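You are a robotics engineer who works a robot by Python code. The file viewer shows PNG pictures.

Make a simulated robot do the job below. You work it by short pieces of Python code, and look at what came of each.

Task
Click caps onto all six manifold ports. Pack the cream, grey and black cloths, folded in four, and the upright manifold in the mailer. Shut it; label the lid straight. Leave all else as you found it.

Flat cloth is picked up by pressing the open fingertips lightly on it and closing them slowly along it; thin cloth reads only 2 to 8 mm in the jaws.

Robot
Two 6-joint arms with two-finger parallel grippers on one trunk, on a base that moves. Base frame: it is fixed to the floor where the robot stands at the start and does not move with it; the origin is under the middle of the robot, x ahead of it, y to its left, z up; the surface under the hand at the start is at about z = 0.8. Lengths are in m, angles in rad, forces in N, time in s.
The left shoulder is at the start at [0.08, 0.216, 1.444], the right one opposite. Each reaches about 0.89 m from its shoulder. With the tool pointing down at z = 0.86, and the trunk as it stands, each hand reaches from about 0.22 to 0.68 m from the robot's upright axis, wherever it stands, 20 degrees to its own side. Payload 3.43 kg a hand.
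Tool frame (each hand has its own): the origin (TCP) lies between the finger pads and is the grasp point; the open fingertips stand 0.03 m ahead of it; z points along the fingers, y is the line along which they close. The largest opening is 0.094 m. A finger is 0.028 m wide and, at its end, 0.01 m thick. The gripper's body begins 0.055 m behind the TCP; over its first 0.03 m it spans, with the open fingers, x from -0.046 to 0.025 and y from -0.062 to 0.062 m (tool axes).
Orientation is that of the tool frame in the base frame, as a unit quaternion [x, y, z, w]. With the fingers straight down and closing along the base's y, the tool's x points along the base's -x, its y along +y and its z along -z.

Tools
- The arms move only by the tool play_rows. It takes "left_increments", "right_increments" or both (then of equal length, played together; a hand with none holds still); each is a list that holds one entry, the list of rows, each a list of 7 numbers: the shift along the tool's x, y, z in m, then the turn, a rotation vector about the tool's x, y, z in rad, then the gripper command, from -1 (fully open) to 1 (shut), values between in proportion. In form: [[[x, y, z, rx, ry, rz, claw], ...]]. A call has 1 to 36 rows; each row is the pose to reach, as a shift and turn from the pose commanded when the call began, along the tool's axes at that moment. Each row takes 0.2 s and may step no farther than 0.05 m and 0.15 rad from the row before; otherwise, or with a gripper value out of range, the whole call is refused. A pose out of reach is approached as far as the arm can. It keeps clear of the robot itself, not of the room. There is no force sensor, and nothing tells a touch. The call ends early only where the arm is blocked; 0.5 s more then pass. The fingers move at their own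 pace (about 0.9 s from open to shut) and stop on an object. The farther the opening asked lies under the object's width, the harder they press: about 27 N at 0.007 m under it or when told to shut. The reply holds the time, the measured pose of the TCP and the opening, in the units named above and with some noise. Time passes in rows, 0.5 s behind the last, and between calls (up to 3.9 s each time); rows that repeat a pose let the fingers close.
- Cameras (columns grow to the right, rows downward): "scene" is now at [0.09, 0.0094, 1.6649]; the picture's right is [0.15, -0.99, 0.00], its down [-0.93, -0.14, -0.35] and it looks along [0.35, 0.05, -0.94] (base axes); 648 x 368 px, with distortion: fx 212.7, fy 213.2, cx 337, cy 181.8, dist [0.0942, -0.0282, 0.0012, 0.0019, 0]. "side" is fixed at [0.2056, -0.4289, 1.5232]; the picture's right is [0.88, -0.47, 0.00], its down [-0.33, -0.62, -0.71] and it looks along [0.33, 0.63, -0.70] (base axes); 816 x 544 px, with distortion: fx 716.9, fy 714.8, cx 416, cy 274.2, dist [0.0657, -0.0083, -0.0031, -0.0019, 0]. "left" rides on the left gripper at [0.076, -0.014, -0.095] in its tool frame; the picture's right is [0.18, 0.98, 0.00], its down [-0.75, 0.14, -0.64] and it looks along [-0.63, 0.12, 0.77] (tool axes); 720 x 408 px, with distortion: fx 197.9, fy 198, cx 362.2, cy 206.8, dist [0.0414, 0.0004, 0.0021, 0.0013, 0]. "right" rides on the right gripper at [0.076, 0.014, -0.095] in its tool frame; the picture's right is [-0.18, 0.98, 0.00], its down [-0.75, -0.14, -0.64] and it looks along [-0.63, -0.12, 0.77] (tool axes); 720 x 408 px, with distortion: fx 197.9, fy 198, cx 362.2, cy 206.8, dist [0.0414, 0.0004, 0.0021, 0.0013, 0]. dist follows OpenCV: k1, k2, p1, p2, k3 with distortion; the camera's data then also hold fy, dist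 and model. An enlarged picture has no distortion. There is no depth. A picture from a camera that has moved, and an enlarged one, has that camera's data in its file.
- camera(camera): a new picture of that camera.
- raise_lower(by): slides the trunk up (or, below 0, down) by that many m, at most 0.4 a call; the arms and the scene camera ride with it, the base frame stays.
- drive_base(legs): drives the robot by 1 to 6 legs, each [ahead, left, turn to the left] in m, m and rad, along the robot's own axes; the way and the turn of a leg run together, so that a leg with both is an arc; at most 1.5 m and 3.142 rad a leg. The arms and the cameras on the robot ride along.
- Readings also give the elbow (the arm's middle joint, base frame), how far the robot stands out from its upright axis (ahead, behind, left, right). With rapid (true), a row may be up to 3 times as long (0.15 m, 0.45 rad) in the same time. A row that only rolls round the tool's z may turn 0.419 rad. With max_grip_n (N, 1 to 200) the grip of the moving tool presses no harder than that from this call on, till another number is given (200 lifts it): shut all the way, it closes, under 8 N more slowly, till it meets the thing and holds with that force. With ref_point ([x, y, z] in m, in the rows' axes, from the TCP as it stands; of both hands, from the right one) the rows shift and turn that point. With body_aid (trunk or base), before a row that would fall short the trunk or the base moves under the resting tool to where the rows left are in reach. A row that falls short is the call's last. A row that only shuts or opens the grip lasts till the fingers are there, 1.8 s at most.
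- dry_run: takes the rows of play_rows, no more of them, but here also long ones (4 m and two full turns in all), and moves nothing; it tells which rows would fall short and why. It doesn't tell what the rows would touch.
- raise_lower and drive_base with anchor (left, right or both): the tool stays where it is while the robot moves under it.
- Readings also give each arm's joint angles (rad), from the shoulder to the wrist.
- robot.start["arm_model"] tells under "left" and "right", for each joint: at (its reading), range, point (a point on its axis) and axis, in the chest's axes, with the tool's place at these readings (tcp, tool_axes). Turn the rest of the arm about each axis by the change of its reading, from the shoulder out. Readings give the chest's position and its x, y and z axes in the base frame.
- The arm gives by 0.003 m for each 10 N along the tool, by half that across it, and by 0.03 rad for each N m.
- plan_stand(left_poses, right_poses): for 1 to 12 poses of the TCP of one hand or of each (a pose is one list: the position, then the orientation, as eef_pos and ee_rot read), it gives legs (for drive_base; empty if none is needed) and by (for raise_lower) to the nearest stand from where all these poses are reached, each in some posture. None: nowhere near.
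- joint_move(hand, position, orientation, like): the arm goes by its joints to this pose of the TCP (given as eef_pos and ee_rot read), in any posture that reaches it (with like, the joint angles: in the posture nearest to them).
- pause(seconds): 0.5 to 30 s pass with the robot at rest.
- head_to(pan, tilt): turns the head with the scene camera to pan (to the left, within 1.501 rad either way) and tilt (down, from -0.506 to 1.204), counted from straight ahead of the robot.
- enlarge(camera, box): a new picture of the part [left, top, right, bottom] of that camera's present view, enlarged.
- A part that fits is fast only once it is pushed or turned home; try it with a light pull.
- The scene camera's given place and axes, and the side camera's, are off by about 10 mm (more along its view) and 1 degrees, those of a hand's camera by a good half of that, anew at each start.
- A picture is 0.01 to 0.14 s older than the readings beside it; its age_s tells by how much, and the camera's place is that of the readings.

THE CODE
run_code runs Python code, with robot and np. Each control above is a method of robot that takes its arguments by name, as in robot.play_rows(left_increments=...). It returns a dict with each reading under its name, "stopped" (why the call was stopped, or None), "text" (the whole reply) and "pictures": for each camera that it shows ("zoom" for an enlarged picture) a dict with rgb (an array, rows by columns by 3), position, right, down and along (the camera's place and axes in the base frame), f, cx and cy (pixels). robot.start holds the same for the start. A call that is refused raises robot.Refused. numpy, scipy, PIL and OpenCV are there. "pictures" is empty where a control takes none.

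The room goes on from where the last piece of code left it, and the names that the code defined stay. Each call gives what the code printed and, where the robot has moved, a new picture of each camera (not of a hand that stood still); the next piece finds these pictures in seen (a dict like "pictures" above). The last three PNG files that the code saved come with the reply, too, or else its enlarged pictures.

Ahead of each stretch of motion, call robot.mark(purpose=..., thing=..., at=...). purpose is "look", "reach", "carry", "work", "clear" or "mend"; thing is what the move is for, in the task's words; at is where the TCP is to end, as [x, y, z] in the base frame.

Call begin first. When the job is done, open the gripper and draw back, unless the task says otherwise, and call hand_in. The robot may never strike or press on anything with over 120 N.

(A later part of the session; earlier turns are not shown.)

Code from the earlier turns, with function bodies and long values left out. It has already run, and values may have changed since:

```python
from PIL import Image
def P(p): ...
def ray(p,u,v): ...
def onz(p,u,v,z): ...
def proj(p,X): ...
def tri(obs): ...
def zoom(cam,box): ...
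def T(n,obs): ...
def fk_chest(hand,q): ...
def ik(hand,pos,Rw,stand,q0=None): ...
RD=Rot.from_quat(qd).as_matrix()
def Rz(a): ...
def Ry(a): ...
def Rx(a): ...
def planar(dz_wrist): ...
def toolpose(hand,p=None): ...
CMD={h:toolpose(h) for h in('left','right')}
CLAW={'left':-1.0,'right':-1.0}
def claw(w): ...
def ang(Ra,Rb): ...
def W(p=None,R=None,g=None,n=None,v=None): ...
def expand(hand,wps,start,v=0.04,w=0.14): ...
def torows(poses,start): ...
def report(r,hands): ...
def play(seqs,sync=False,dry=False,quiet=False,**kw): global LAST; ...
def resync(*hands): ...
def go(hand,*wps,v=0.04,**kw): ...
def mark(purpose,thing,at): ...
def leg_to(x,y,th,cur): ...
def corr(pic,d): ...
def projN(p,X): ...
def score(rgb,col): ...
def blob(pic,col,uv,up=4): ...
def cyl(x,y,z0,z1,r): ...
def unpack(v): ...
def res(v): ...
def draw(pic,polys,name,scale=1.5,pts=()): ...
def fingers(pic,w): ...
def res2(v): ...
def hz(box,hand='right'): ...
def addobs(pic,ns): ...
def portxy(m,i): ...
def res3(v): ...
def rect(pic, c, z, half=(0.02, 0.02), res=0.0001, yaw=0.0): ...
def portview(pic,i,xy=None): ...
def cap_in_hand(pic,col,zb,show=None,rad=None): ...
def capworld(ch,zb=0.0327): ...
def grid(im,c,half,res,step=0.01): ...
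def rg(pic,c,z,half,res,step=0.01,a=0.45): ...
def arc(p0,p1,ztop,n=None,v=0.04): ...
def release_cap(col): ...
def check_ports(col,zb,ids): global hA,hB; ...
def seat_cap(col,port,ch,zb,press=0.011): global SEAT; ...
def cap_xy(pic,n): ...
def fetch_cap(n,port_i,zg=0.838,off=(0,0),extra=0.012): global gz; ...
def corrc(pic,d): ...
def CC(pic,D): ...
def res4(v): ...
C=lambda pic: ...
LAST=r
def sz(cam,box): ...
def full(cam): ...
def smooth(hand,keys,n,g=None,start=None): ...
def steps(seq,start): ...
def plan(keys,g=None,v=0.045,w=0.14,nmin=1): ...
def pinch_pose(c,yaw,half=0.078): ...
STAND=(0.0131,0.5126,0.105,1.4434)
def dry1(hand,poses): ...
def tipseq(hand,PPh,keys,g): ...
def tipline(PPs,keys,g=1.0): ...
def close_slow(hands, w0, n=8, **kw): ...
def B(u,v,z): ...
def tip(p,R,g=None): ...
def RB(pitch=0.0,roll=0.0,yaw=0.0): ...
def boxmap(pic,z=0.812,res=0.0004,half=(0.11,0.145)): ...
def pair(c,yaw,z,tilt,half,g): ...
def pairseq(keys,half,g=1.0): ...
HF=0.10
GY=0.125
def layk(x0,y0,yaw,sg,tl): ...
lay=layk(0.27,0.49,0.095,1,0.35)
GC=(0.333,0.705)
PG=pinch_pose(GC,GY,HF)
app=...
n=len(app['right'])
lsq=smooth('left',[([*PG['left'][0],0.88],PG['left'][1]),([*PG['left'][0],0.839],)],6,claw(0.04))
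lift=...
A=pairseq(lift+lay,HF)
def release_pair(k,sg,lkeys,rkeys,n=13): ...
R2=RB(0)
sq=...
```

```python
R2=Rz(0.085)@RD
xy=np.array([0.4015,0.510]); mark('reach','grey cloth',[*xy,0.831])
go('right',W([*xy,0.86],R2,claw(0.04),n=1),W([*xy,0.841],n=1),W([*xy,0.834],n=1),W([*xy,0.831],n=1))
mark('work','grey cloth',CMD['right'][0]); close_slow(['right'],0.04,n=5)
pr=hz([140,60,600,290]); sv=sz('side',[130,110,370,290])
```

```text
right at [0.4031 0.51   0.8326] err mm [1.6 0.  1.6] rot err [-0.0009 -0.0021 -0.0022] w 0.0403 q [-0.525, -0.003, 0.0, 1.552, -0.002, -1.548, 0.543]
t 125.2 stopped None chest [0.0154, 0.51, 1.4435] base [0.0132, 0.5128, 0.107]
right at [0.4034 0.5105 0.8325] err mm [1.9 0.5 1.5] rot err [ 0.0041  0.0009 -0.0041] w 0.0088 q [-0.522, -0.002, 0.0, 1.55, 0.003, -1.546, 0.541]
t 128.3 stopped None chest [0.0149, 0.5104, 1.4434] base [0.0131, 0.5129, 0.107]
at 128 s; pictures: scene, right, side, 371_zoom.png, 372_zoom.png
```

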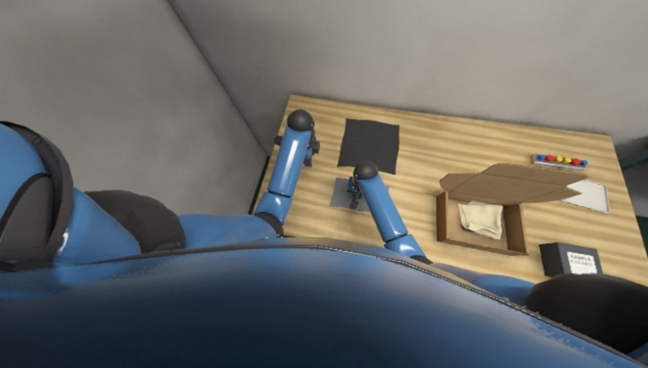

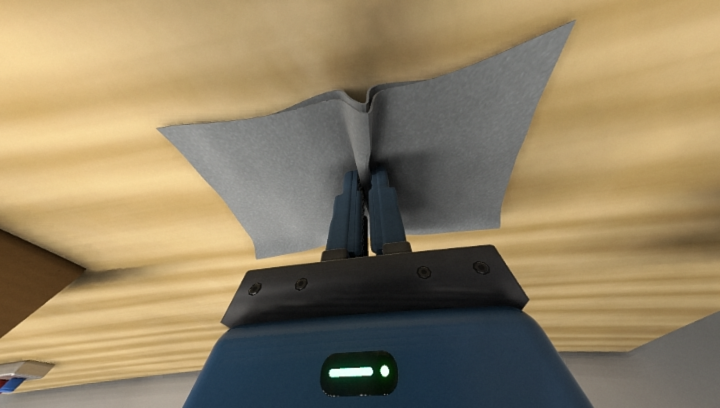

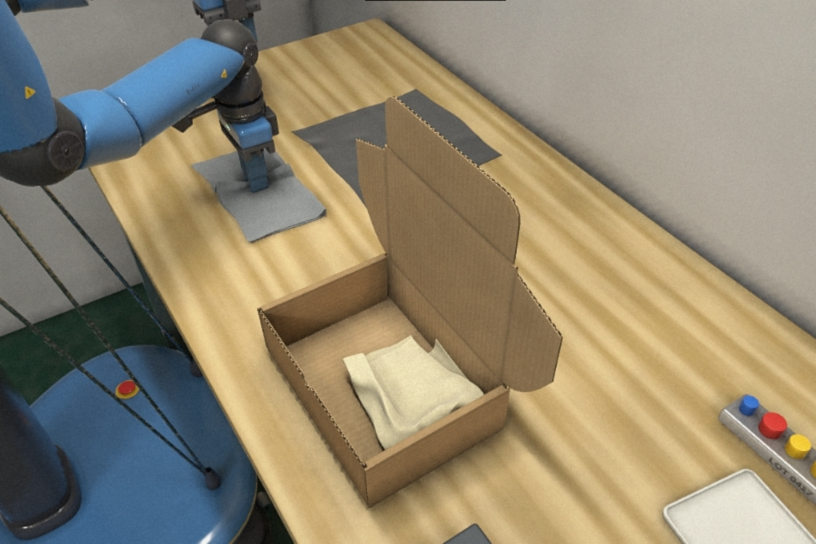

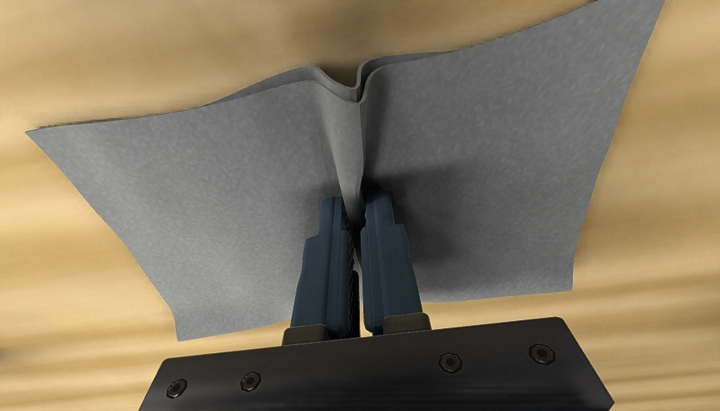

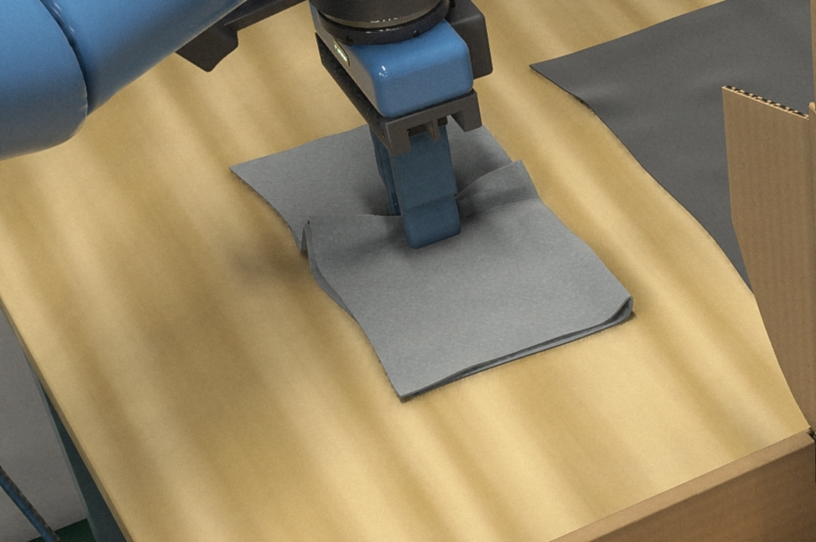

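```python
keys=[tip([0.4015,0.51,0.86],R2),tip([0.40,0.495,0.925],R2),tip([0.396,0.44,0.952],RB(0.06)),tip(B(0.0,0.22,0.958),RB(0.1)),tip(B(0.002,0.127,0.955),RB(0.1)),tip(B(0.005,0.075,0.938),RB(0.1))]
sq=plan(dict(right=keys),v=0.033)
layg=[tip(B(u,v,z),RB(0.1,rl),1) for u,v,z,rl in((0.007,0.058,0.922,0.03),(0.009,0.038,0.90,0.08),(0.011,0.018,0.876,0.15),(0.012,0.0,0.856,0.22),(0.012,-0.016,0.843,0.27),(0.012,-0.028,0.837,0.3))]
if 'every row' in play(dict(right=sq['right']+layg),dry=True)['text']:
    mark('carry','grey cloth',layg[-1][0]); play(sq)
    pr=hz([200,20,560,260]); sv=sz('side',[250,130,520,440]); c_=sz('scene',[420,165,540,260])
```

```text
dry 24 every row is in reach
right at [0.4029 0.1341 0.9675] err mm [ 0.6 -0.2 -0.3] rot err [-0.0007  0.005  -0.0023] w 0.0086 q [0.672, -0.073, 0.0, 2.051, 0.061, -1.902, -0.642]
t 132.5 stopped None chest [0.0158, 0.5103, 1.4434] base [0.0131, 0.5128, 0.107]
at 133 s; pictures: scene, right, side, 377_zoom.png, 378_zoom.png, 379_zoom.png
```

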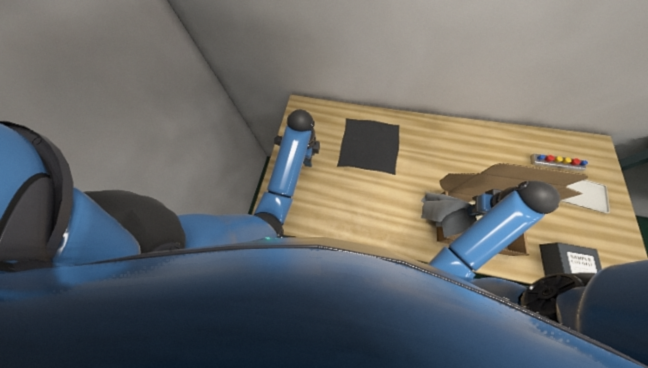

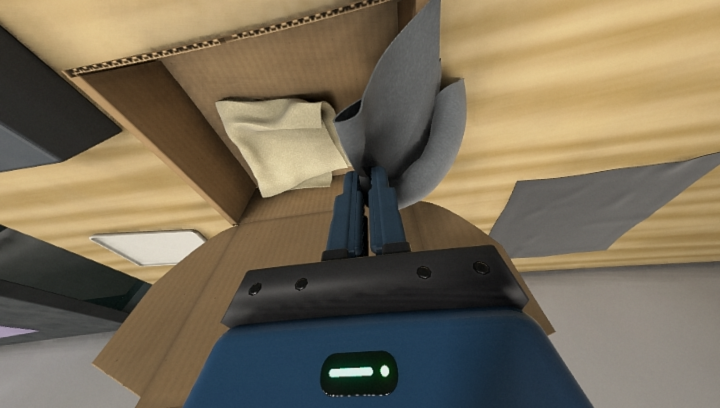

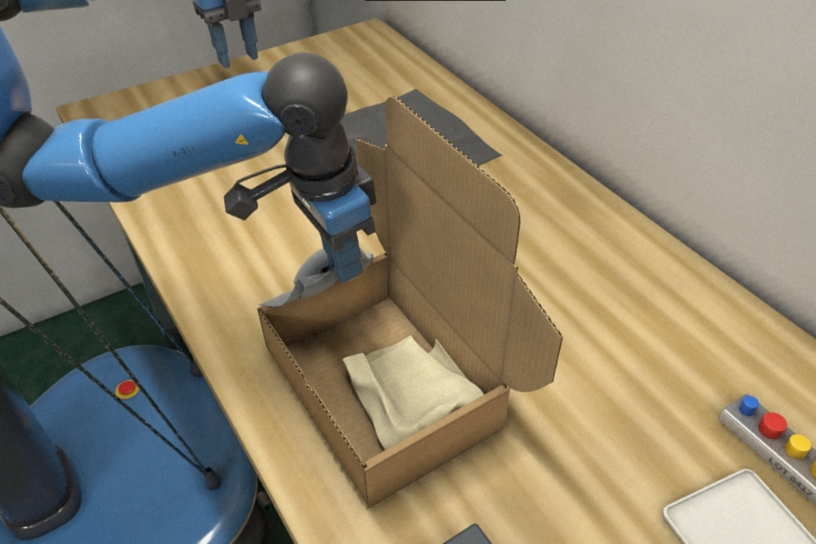

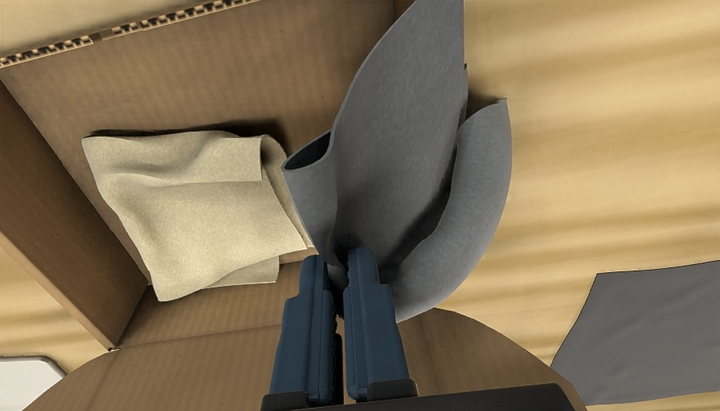

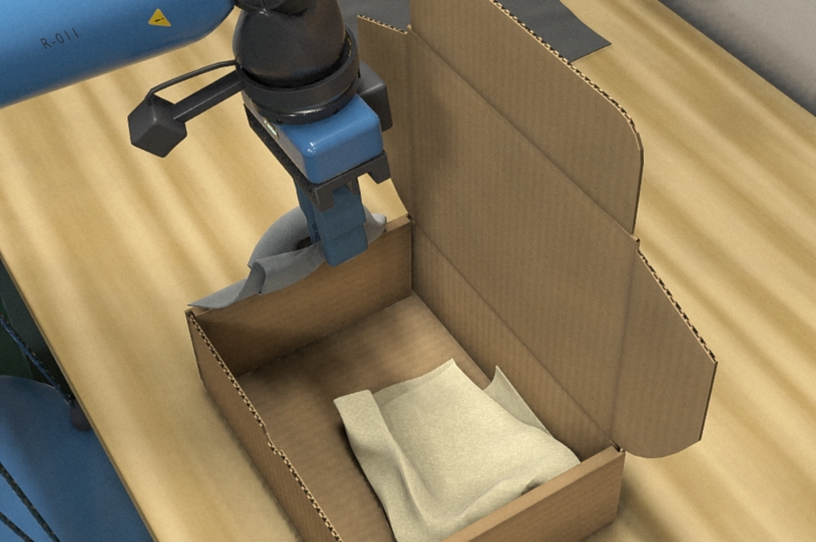

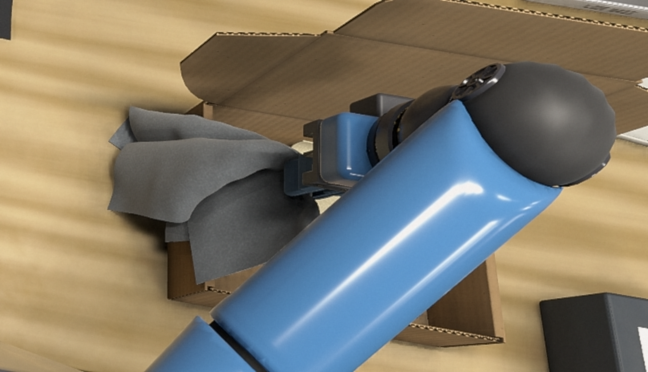

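```python
a=sz('scene',[412,180,484,250]); b=hz([300,0,520,225]); c2=sz('side',[255,230,400,320])
```

```text
at 133 s; pictures: 381_zoom.png, 382_zoom.png, 383_zoom.png
```

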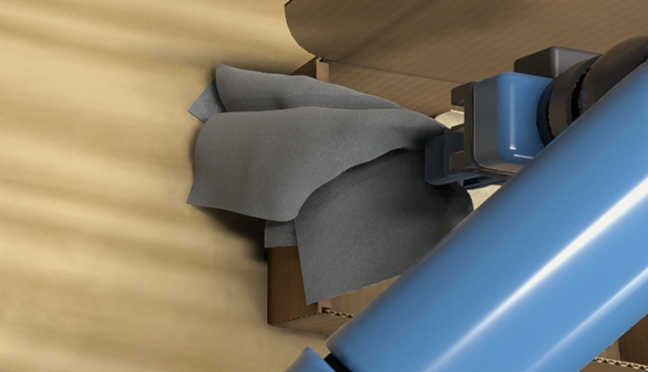

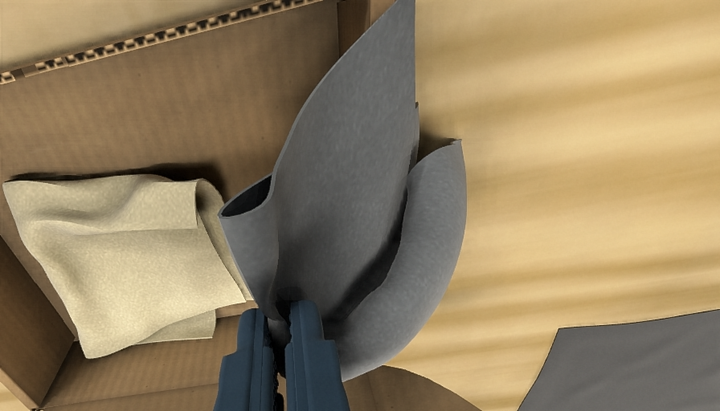

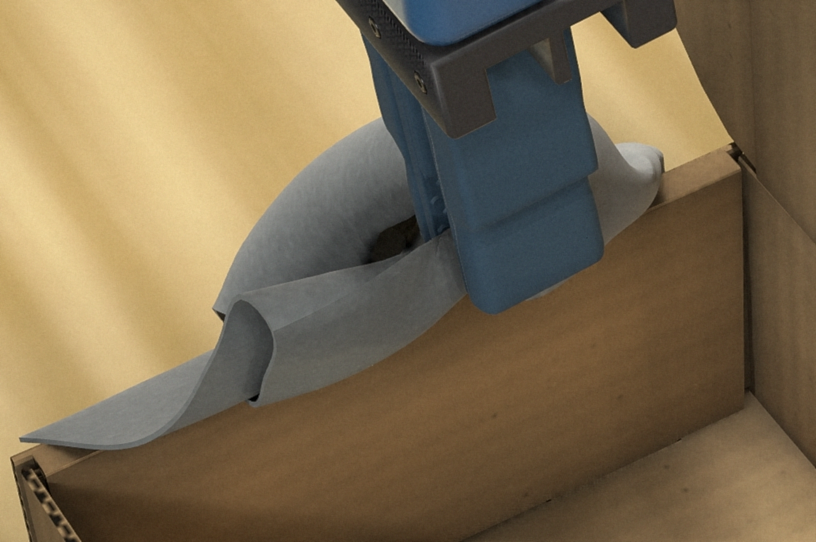

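```python
mark('carry','grey cloth',layg[-1][0]); play(dict(right=layg))
pr=hz([250,20,620,260]); sv=sz('side',[250,230,520,460]); c_=sz('scene',[425,175,535,260])
```

```text
right at [0.4199 0.024  0.8652] err mm [-0.   0.4 -0.3] rot err [-0.001   0.0015 -0.0003] w 0.0088 q [0.97, 0.264, 0.0, 1.286, 0.255, -1.737, -0.93]
t 134.3 stopped None chest [0.016, 0.5098, 1.4434] base [0.0132, 0.5128, 0.107]
at 134 s; pictures: scene, right, side, 386_zoom.png, 387_zoom.png, 388_zoom.png
```

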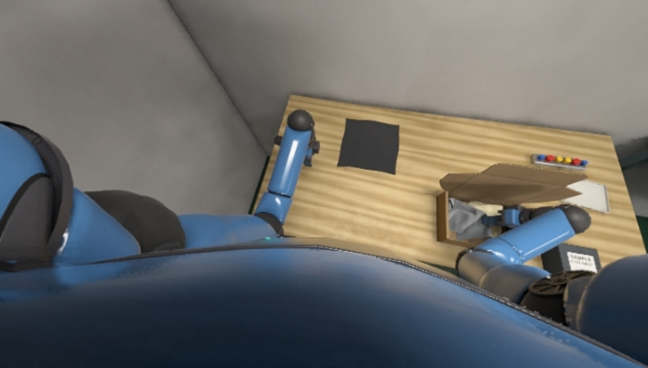

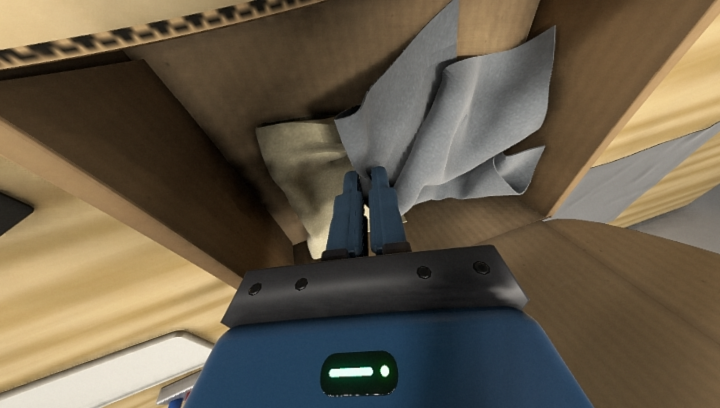

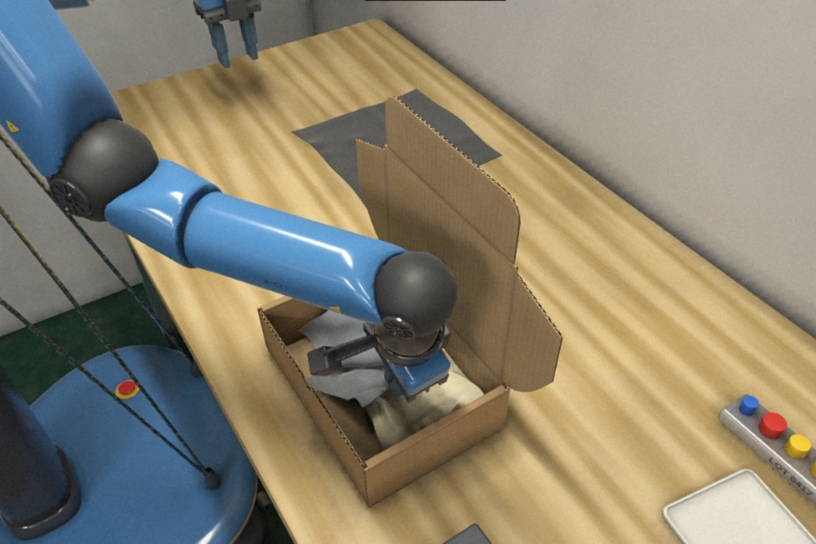

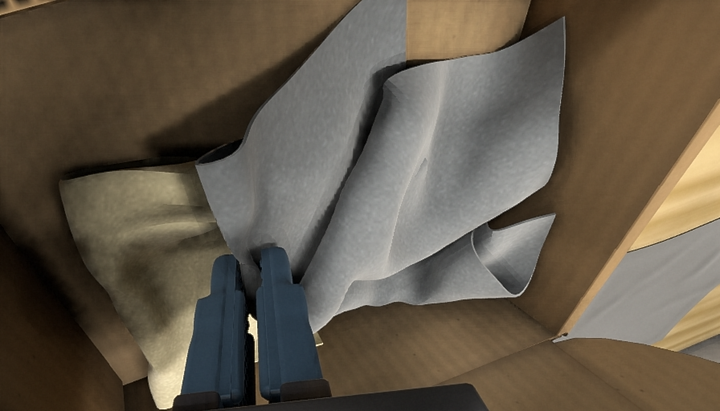

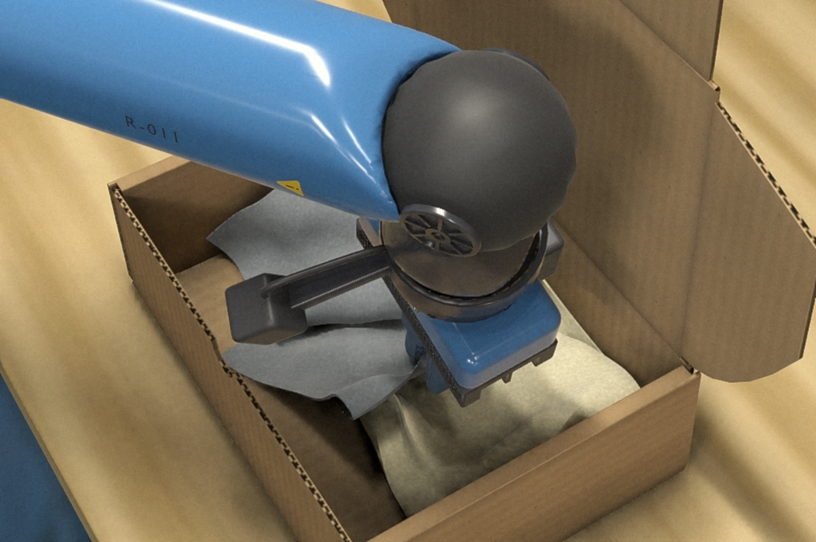

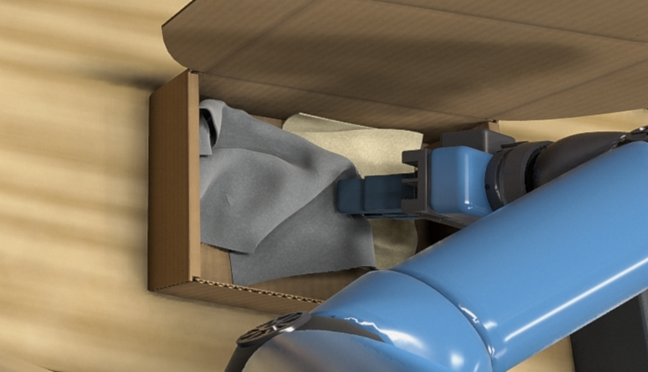

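```python
T('rim: lobe tip',[(C(a),188,202),(C(b),462,140),(C(c2),214,312)])
T('rim: near corner',[(C(a),308,304),(C(c2),20,440)])
T('rim: mid loop',[(C(b),222,215),(C(c2),240,300)])
T('rim: lower corner',[(C(a),265,245),(C(b),417,103)])
print('pinch then',B(0.005,0.075,0.938),'far lobes',[onz(C(a),u,v,z) for u,v in((188,110),(218,65)) for z in(0.805,0.85)])
print('pinch now',B(0.012,-0.028,0.837))
T('now tip1',[(C(pr),565,17),(C(sv),207,238)])
T('now mid',[(C(pr),197,165),(C(sv),357,418)])
a2=hz([380,0,600,230]); a3=sz('scene',[435,190,500,250]); a4=hz([310,90,440,240])
```

```text
rim: lobe tip [0.3737 0.2491 0.8215] [0.0037 0.0088 0.0064]
rim: near corner [0.3099 0.1857 0.8774] [0. 0.]
rim: mid loop [0.3464 0.122  0.9599] [0. 0.]
rim: lower corner [0.35   0.2045 0.8449] [0.0007 0.0007]
pinch then [0.4053 0.1345 0.938 ] far lobes [array([0.4501, 0.2568, 0.805 ]), array([0.4326, 0.2711, 0.85  ]), array([0.4928, 0.2389, 0.805 ]), array([0.4731, 0.2542, 0.85  ])]
pinch now [0.422  0.0327 0.837 ]
now tip1 [0.3488 0.1681 0.8258] [0.0004 0.0004]
now mid [0.3694 0.0172 0.8381] [0.0005 0.0005]
at 134 s; pictures: 390_zoom.png, 391_zoom.png, 392_zoom.png
```

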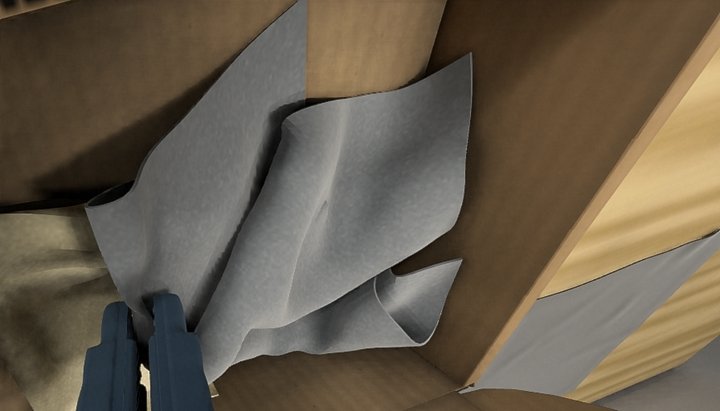

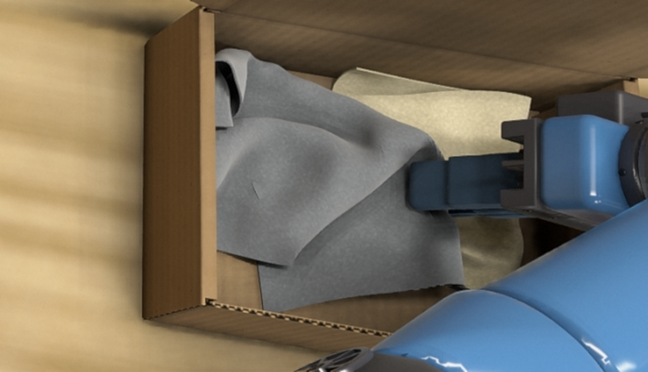

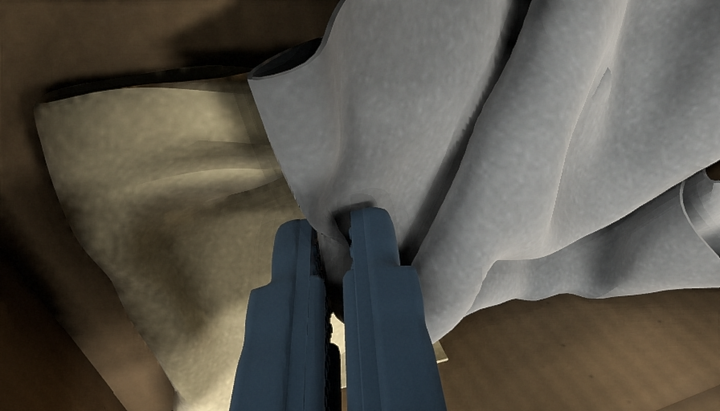

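```python
def RT(yaw,pitch=0.0,roll=0.0): return Rx(roll)@Ry(-pitch)@Rz(yaw)@RD
keys=[tip(B(0.008,0.0,0.90),RB(0.1,0.15)),tip(B(-0.01,0.04,0.98),RB(0.25)),tip([0.385,0.16,1.02],RT(-0.5,0.33)),tip([0.38,0.27,1.02],RT(-1.2,0.33)),tip([0.365,0.37,0.97],RT(-1.48,0.15)),tip([0.352,0.46,0.89],RT(-1.48,0.0)),tip([0.345,0.53,0.83],RT(-1.48)),tip([0.342,0.575,0.812],RT(-1.48))]
sq=plan(dict(right=keys),v=0.035)
if 'every row' in play(dict(sq),dry=True)['text']:
    mark('mend','grey cloth',keys[-1][0]); play(sq)
    pr=hz([100,0,620,290]); sv=sz('side',[130,110,390,320]); c_=sz('scene',[310,160,440,250])
```

```text
dry 33 every row is in reach
right at [0.3437 0.5758 0.8419] err mm [ 1.7  0.8 -0.1] rot err [ 0.0007 -0.0027 -0.0025] w 0.0025 q [-0.777, -0.005, 0.0, 1.585, -0.002, -1.578, 2.36]
t 141.4 stopped None chest [0.0159, 0.5104, 1.4434] base [0.0132, 0.5128, 0.107]
at 141 s; pictures: scene, right, side, 396_zoom.png, 397_zoom.png, 398_zoom.png
```

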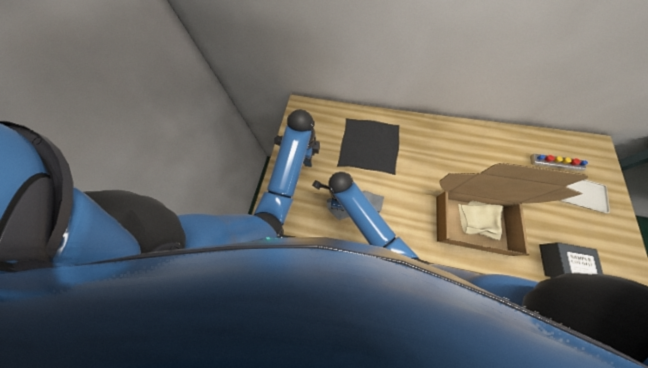

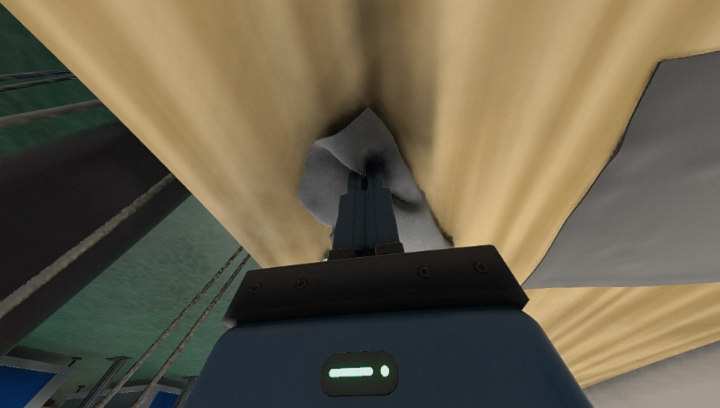

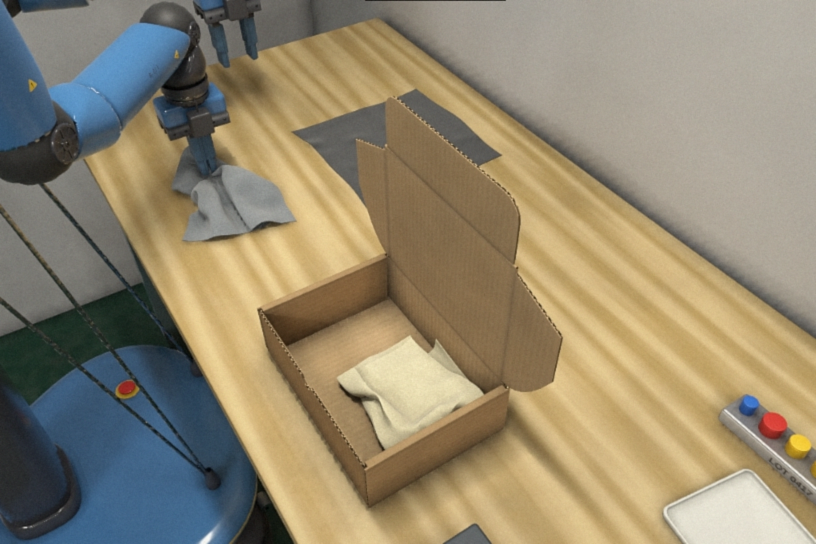

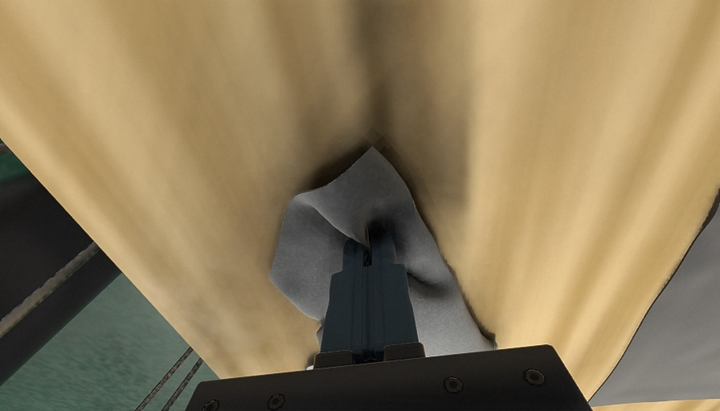

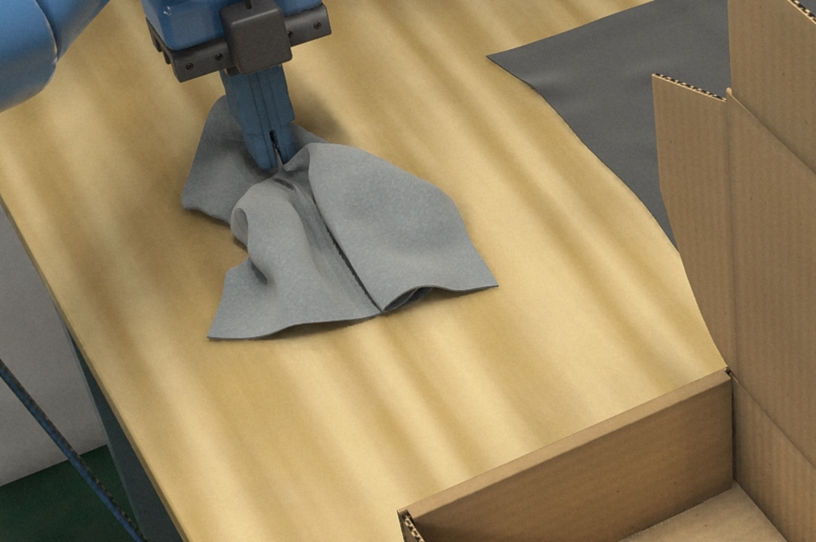

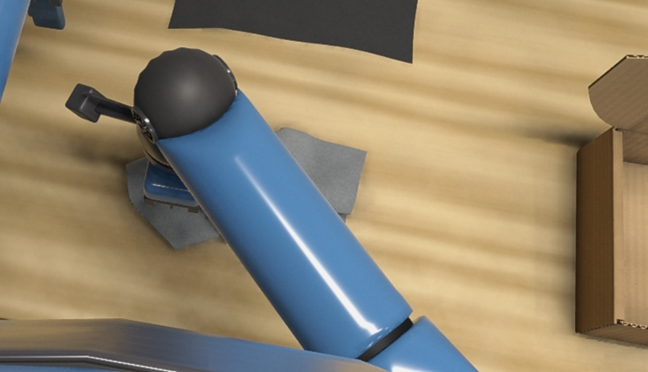

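```python
print(onz(C(sv),208,338,0.802),onz(C(sv),497,286,0.802),onz(C(c_),366,151,0.802))
s5=sz('side',[165,150,310,255])
Image.fromarray(rg(C(s5),(0.35,0.5),0.803,(0.13,0.15),0.0004,0.02,0.25)).save('a.png'); Image.fromarray(s5['rgb']).save('b.png')
```

```text
[0.2648 0.4329 0.802 ] [0.4281 0.3988 0.802 ] [0.4286 0.4025 0.802 ]
at 141 s; pictures: a.png, b.png
```

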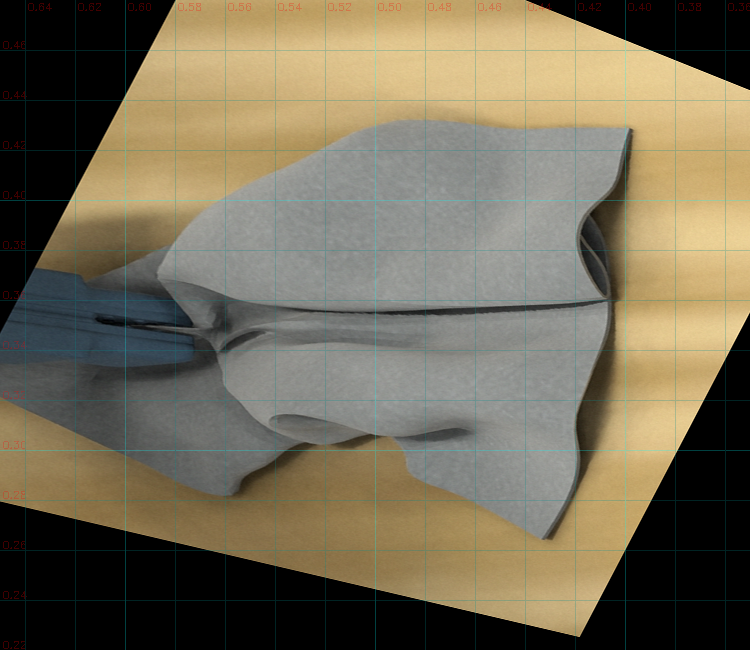

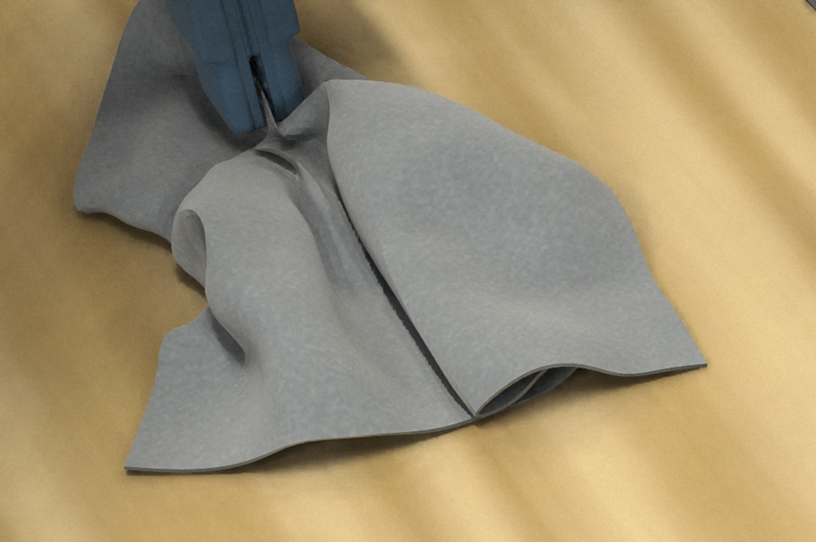

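```python
mark('mend','grey cloth',[0.42,0.43,0.83])
p_,R_=CMD['right']
sq=[(p_,R_,claw(0.025)),(p_+[0,0,0.025],R_,claw(0.03))]
old=CLAW['right']; CLAW['right']=claw(0.03)
sq+=smooth('right',[([0.36,0.55,0.905],RT(-1.1)),([0.415,0.44,0.885],RT(0.0)),([0.419,0.431,0.839],)],14,claw(0.036),sq[-1][:2]); CLAW['right']=old
sq+=[(np.array([0.419,0.431,z]),RT(0),claw(0.036)) for z in(0.833,0.8297)]
print(steps(sq,CMD['right']))
if 'every row' in play(dict(right=sq),dry=True)['text']:
    play(dict(right=sq)); close_slow(['right'],0.036,n=4)
    pr=hz([200,30,620,280]); sv=sz('side',[150,130,350,270])
```

```text
(np.float64(0.025434512421745322), 0.12577931264866277)
dry 18 every row is in reach
right at [0.4204 0.4313 0.8321] err mm [1.4 0.3 2.4] rot err [ 0.0018 -0.0014  0.0008] w 0.0361 q [-0.297, -0.068, 0.0, 1.621, 0.002, -1.55, 0.396]
t 146.1 stopped None chest [0.0153, 0.5104, 1.4434] base [0.0132, 0.5128, 0.107]
right at [0.4205 0.4307 0.8321] err mm [ 1.5 -0.3  2.4] rot err [-0.0006 -0.0021 -0.0037] w 0.0025 q [-0.297, -0.068, 0.0, 1.62, -0.002, -1.55, 0.4]
t 148.3 stopped None chest [0.0149, 0.5101, 1.4435] base [0.0131, 0.5128, 0.107]
at 148 s; pictures: scene, right, side, 406_zoom.png, 407_zoom.png
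```

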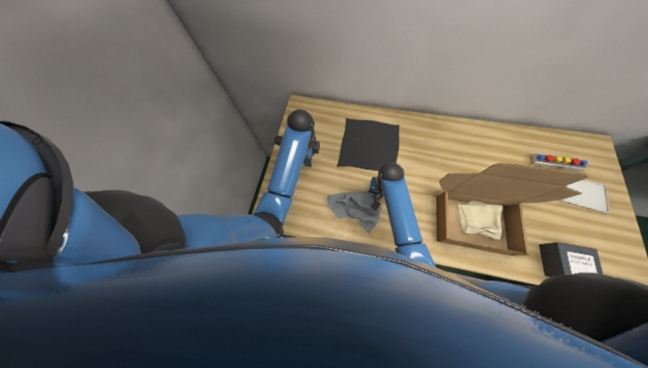

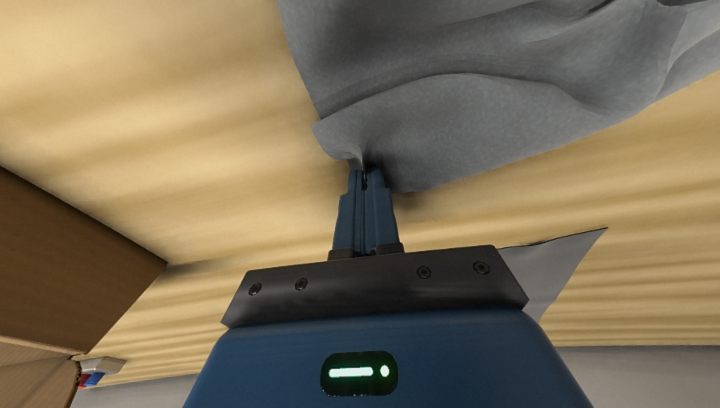

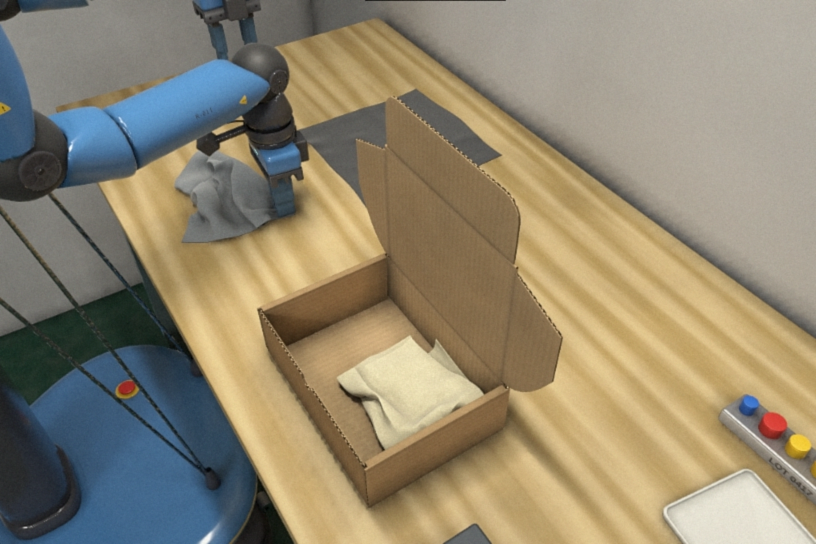

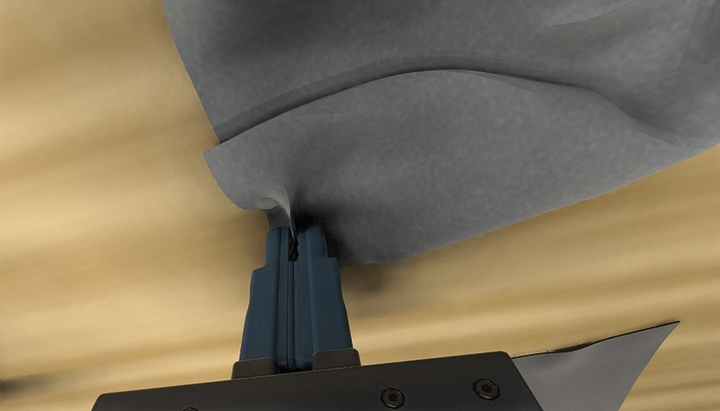

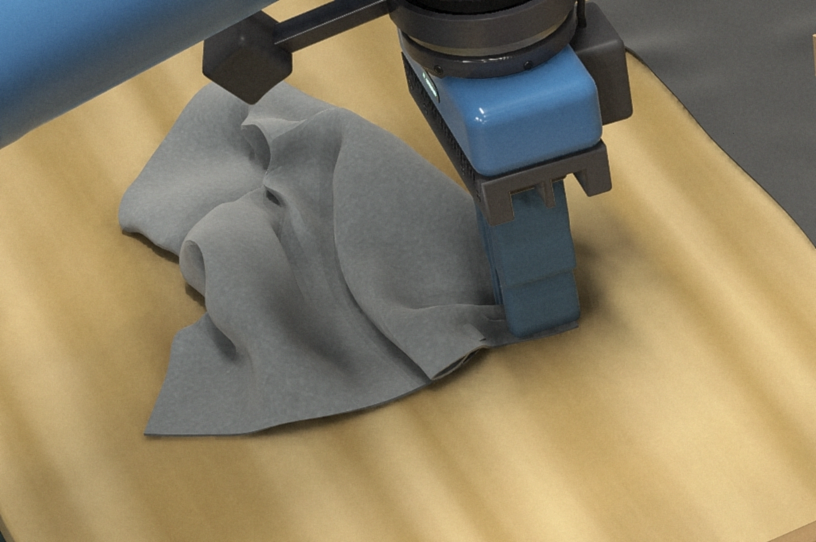

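```python
sq=plan(dict(right=[([0.425,0.415,0.85],RT(0)),([0.435,0.335,0.855],RT(-0.2))],left=[([0.38,0.62,0.925],RT(-1.0)),([0.295,0.48,0.885],RT(-0.45))]),g=dict(left=claw(0.036)),v=0.04)
if 'every row' in play(dict(sq),dry=True)['text']:
    mark('mend','grey cloth',[0.435,0.335,0.855]); play(sq)
    plf=hz([150,0,570,260],'left'); sv=sz('side',[150,130,370,300])
    Image.fromarray(np.hstack([rg(C(plf),(0.35,0.46),0.802,(0.13,0.15),0.0005,0.02,0.25),rg(C(sv),(0.35,0.46),0.802,(0.13,0.15),0.0005,0.02,0.25)])).save('a.png')
    Image.fromarray(plf['rgb']).save('b.png');Image.fromarray(sv['rgb']).save('c.png')
```

```text
dry 9 every row is in reach
right at [0.4354 0.3352 0.8544] err mm [ 0.4  0.2 -0.6] rot err [ 0.      0.002  -0.0044] w 0.0025 q [0.003, -0.099, 0.0, 1.723, 0.0, -1.625, 0.302]
left at [0.2963 0.48   0.8851] err mm [ 1.3 -0.   0.1] rot err [-0.0018 -0.0026  0.0031] w 0.0363 q [-0.948, -0.056, 0.0, 1.777, -0.002, -1.717, 0.4]
t 150.8 stopped None chest [0.0158, 0.5105, 1.4434] base [0.0132, 0.5129, 0.107]
at 151 s; pictures: scene, right, left, side, a.png, b.png, c.png
```

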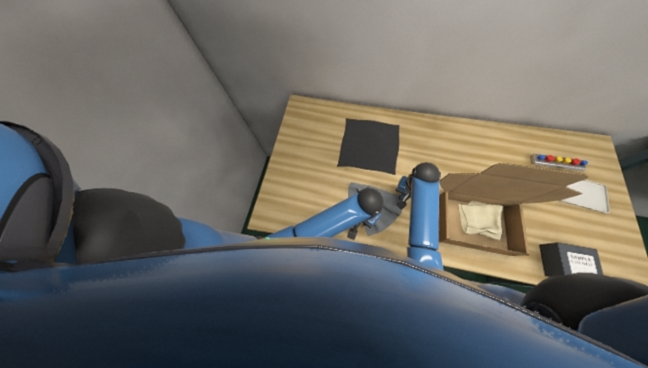

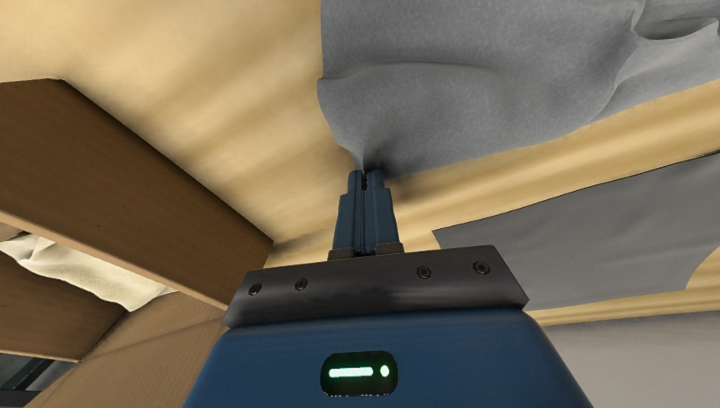

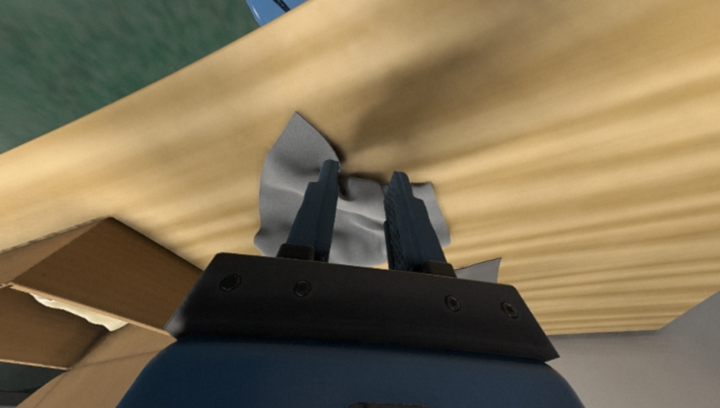

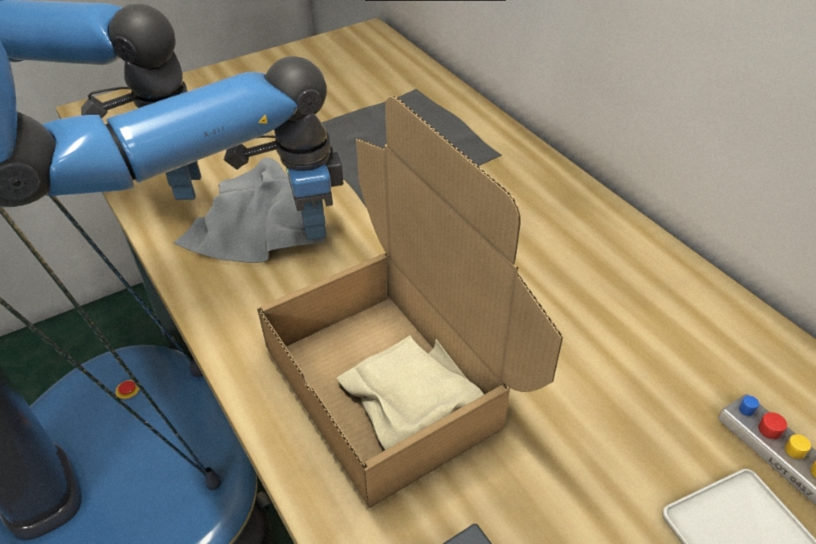

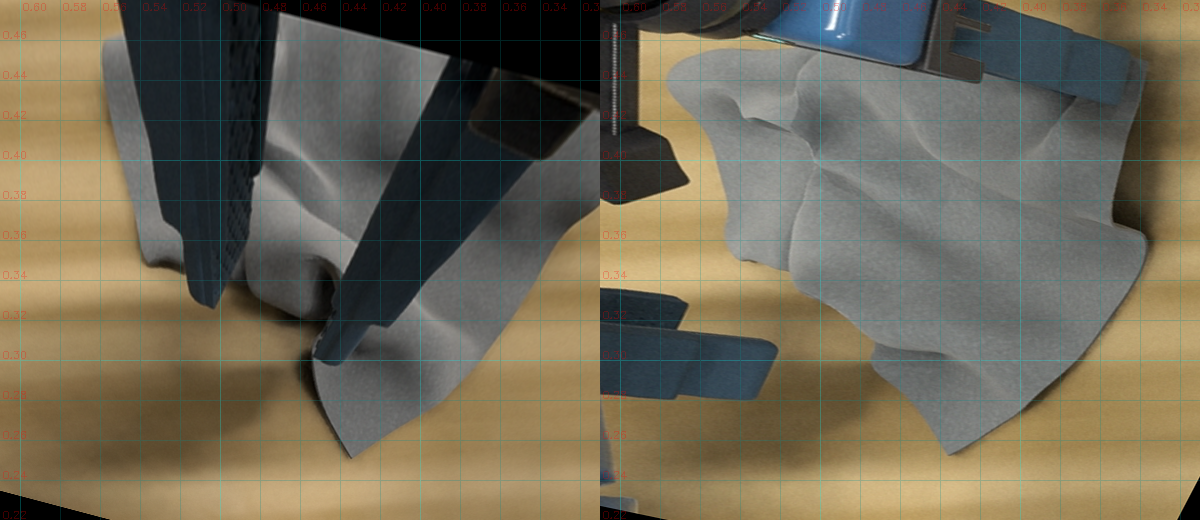

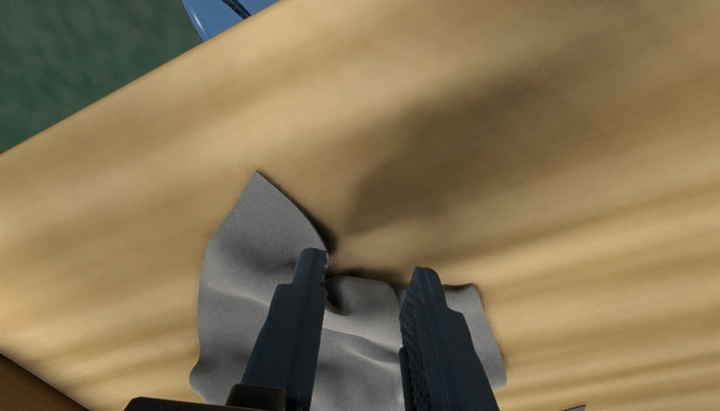

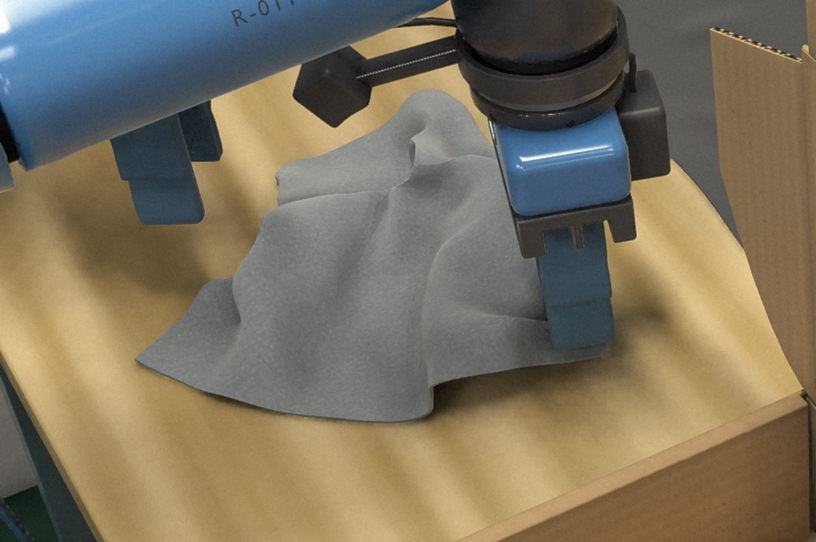

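```python
sq=plan(dict(left=[([0.283,0.448,0.86],RT(-0.98)),([0.2805,0.444,0.839],)]),v=0.03)
sq['left']+=[(np.array([0.2805,0.444,z]),RT(-0.98),claw(0.036)) for z in(0.833,0.829)]
if 'every row' in play(dict(sq),dry=True)['text']:
    mark('mend','grey cloth',[0.2805,0.444,0.83]); play(sq); close_slow(['left'],0.036,n=4)
    plf=hz([200,60,540,270],'left')
def pair2(c,yaw,z,tilt,half,g=1.0):
    e=np.array([-np.sin(yaw),np.cos(yaw)]); R=Rz(yaw)@Ry(-tilt)@Rz(-np.pi/2)@RD
    return dict(left=tip([*(np.array(c)+half*e),z],R,g),right=tip([*(np.array(c)-half*e),z],R,g))
for x,z,tl in ((0.49,1.04,0.3),(0.49,1.04,0.4),(0.49,1.05,0.5),(0.42,1.0,0.3)):
    pp=pair2((x,0.505),0.095,z,tl,0.117); print(x,z,tl,[(np.round(ik(h,pp[h][0],pp[h][1],STAND,LAST[h+'_joint angles'])[0],2)) for h in pp])
```

```text
dry 8 every row is in reach
left at [0.2821 0.443  0.8317] err mm [ 1.6 -1.   2.7] rot err [ 0.002  -0.0062  0.0042] w 0.0363 q [-1.047, 0.009, 0.0, 1.538, -0.005, -1.545, -0.028]
t 152.7 stopped None chest [0.015, 0.5107, 1.4436] base [0.0132, 0.5129, 0.107]
left at [0.2828 0.4424 0.8319] err mm [ 2.3 -1.6  2.9] rot err [-0.0048 -0.0041  0.0036] w 0.0027 q [-1.044, 0.007, 0.0, 1.541, 0.0, -1.541, -0.031]
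t 155.1 stopped None chest [0.0154, 0.5104, 1.4434] base [0.0132, 0.5129, 0.107]
0.49 1.04 0.3 [array([-0.45,  0.15,  0.  ,  2.11, -0.14, -1.98, -1.21]), array([-0.13,  0.07,  0.  ,  2.22, -0.04, -1.99,  1.69])]
0.49 1.04 0.4 [array([-0.47,  0.09,  0.  ,  2.16, -0.18, -1.88, -1.2 ]), array([-0.14, -0.  ,  0.  ,  2.27, -0.06, -1.87,  1.69])]
0.49 1.05 0.5 [array([-0.5 ,  0.04,  0.  ,  2.21, -0.23, -1.8 , -1.19]), array([-0.15, -0.06,  0.  ,  2.33, -0.08, -1.78,  1.7 ])]
0.42 1.0 0.3 [array([-0.52, -0.07,  0.  ,  2.23, -0.15, -1.89, -1.12]), array([-0.19, -0.18,  0.  ,  2.33, -0.06, -1.86,  1.75])]
at 155 s; pictures: scene, left, side, 421_zoom.png
```

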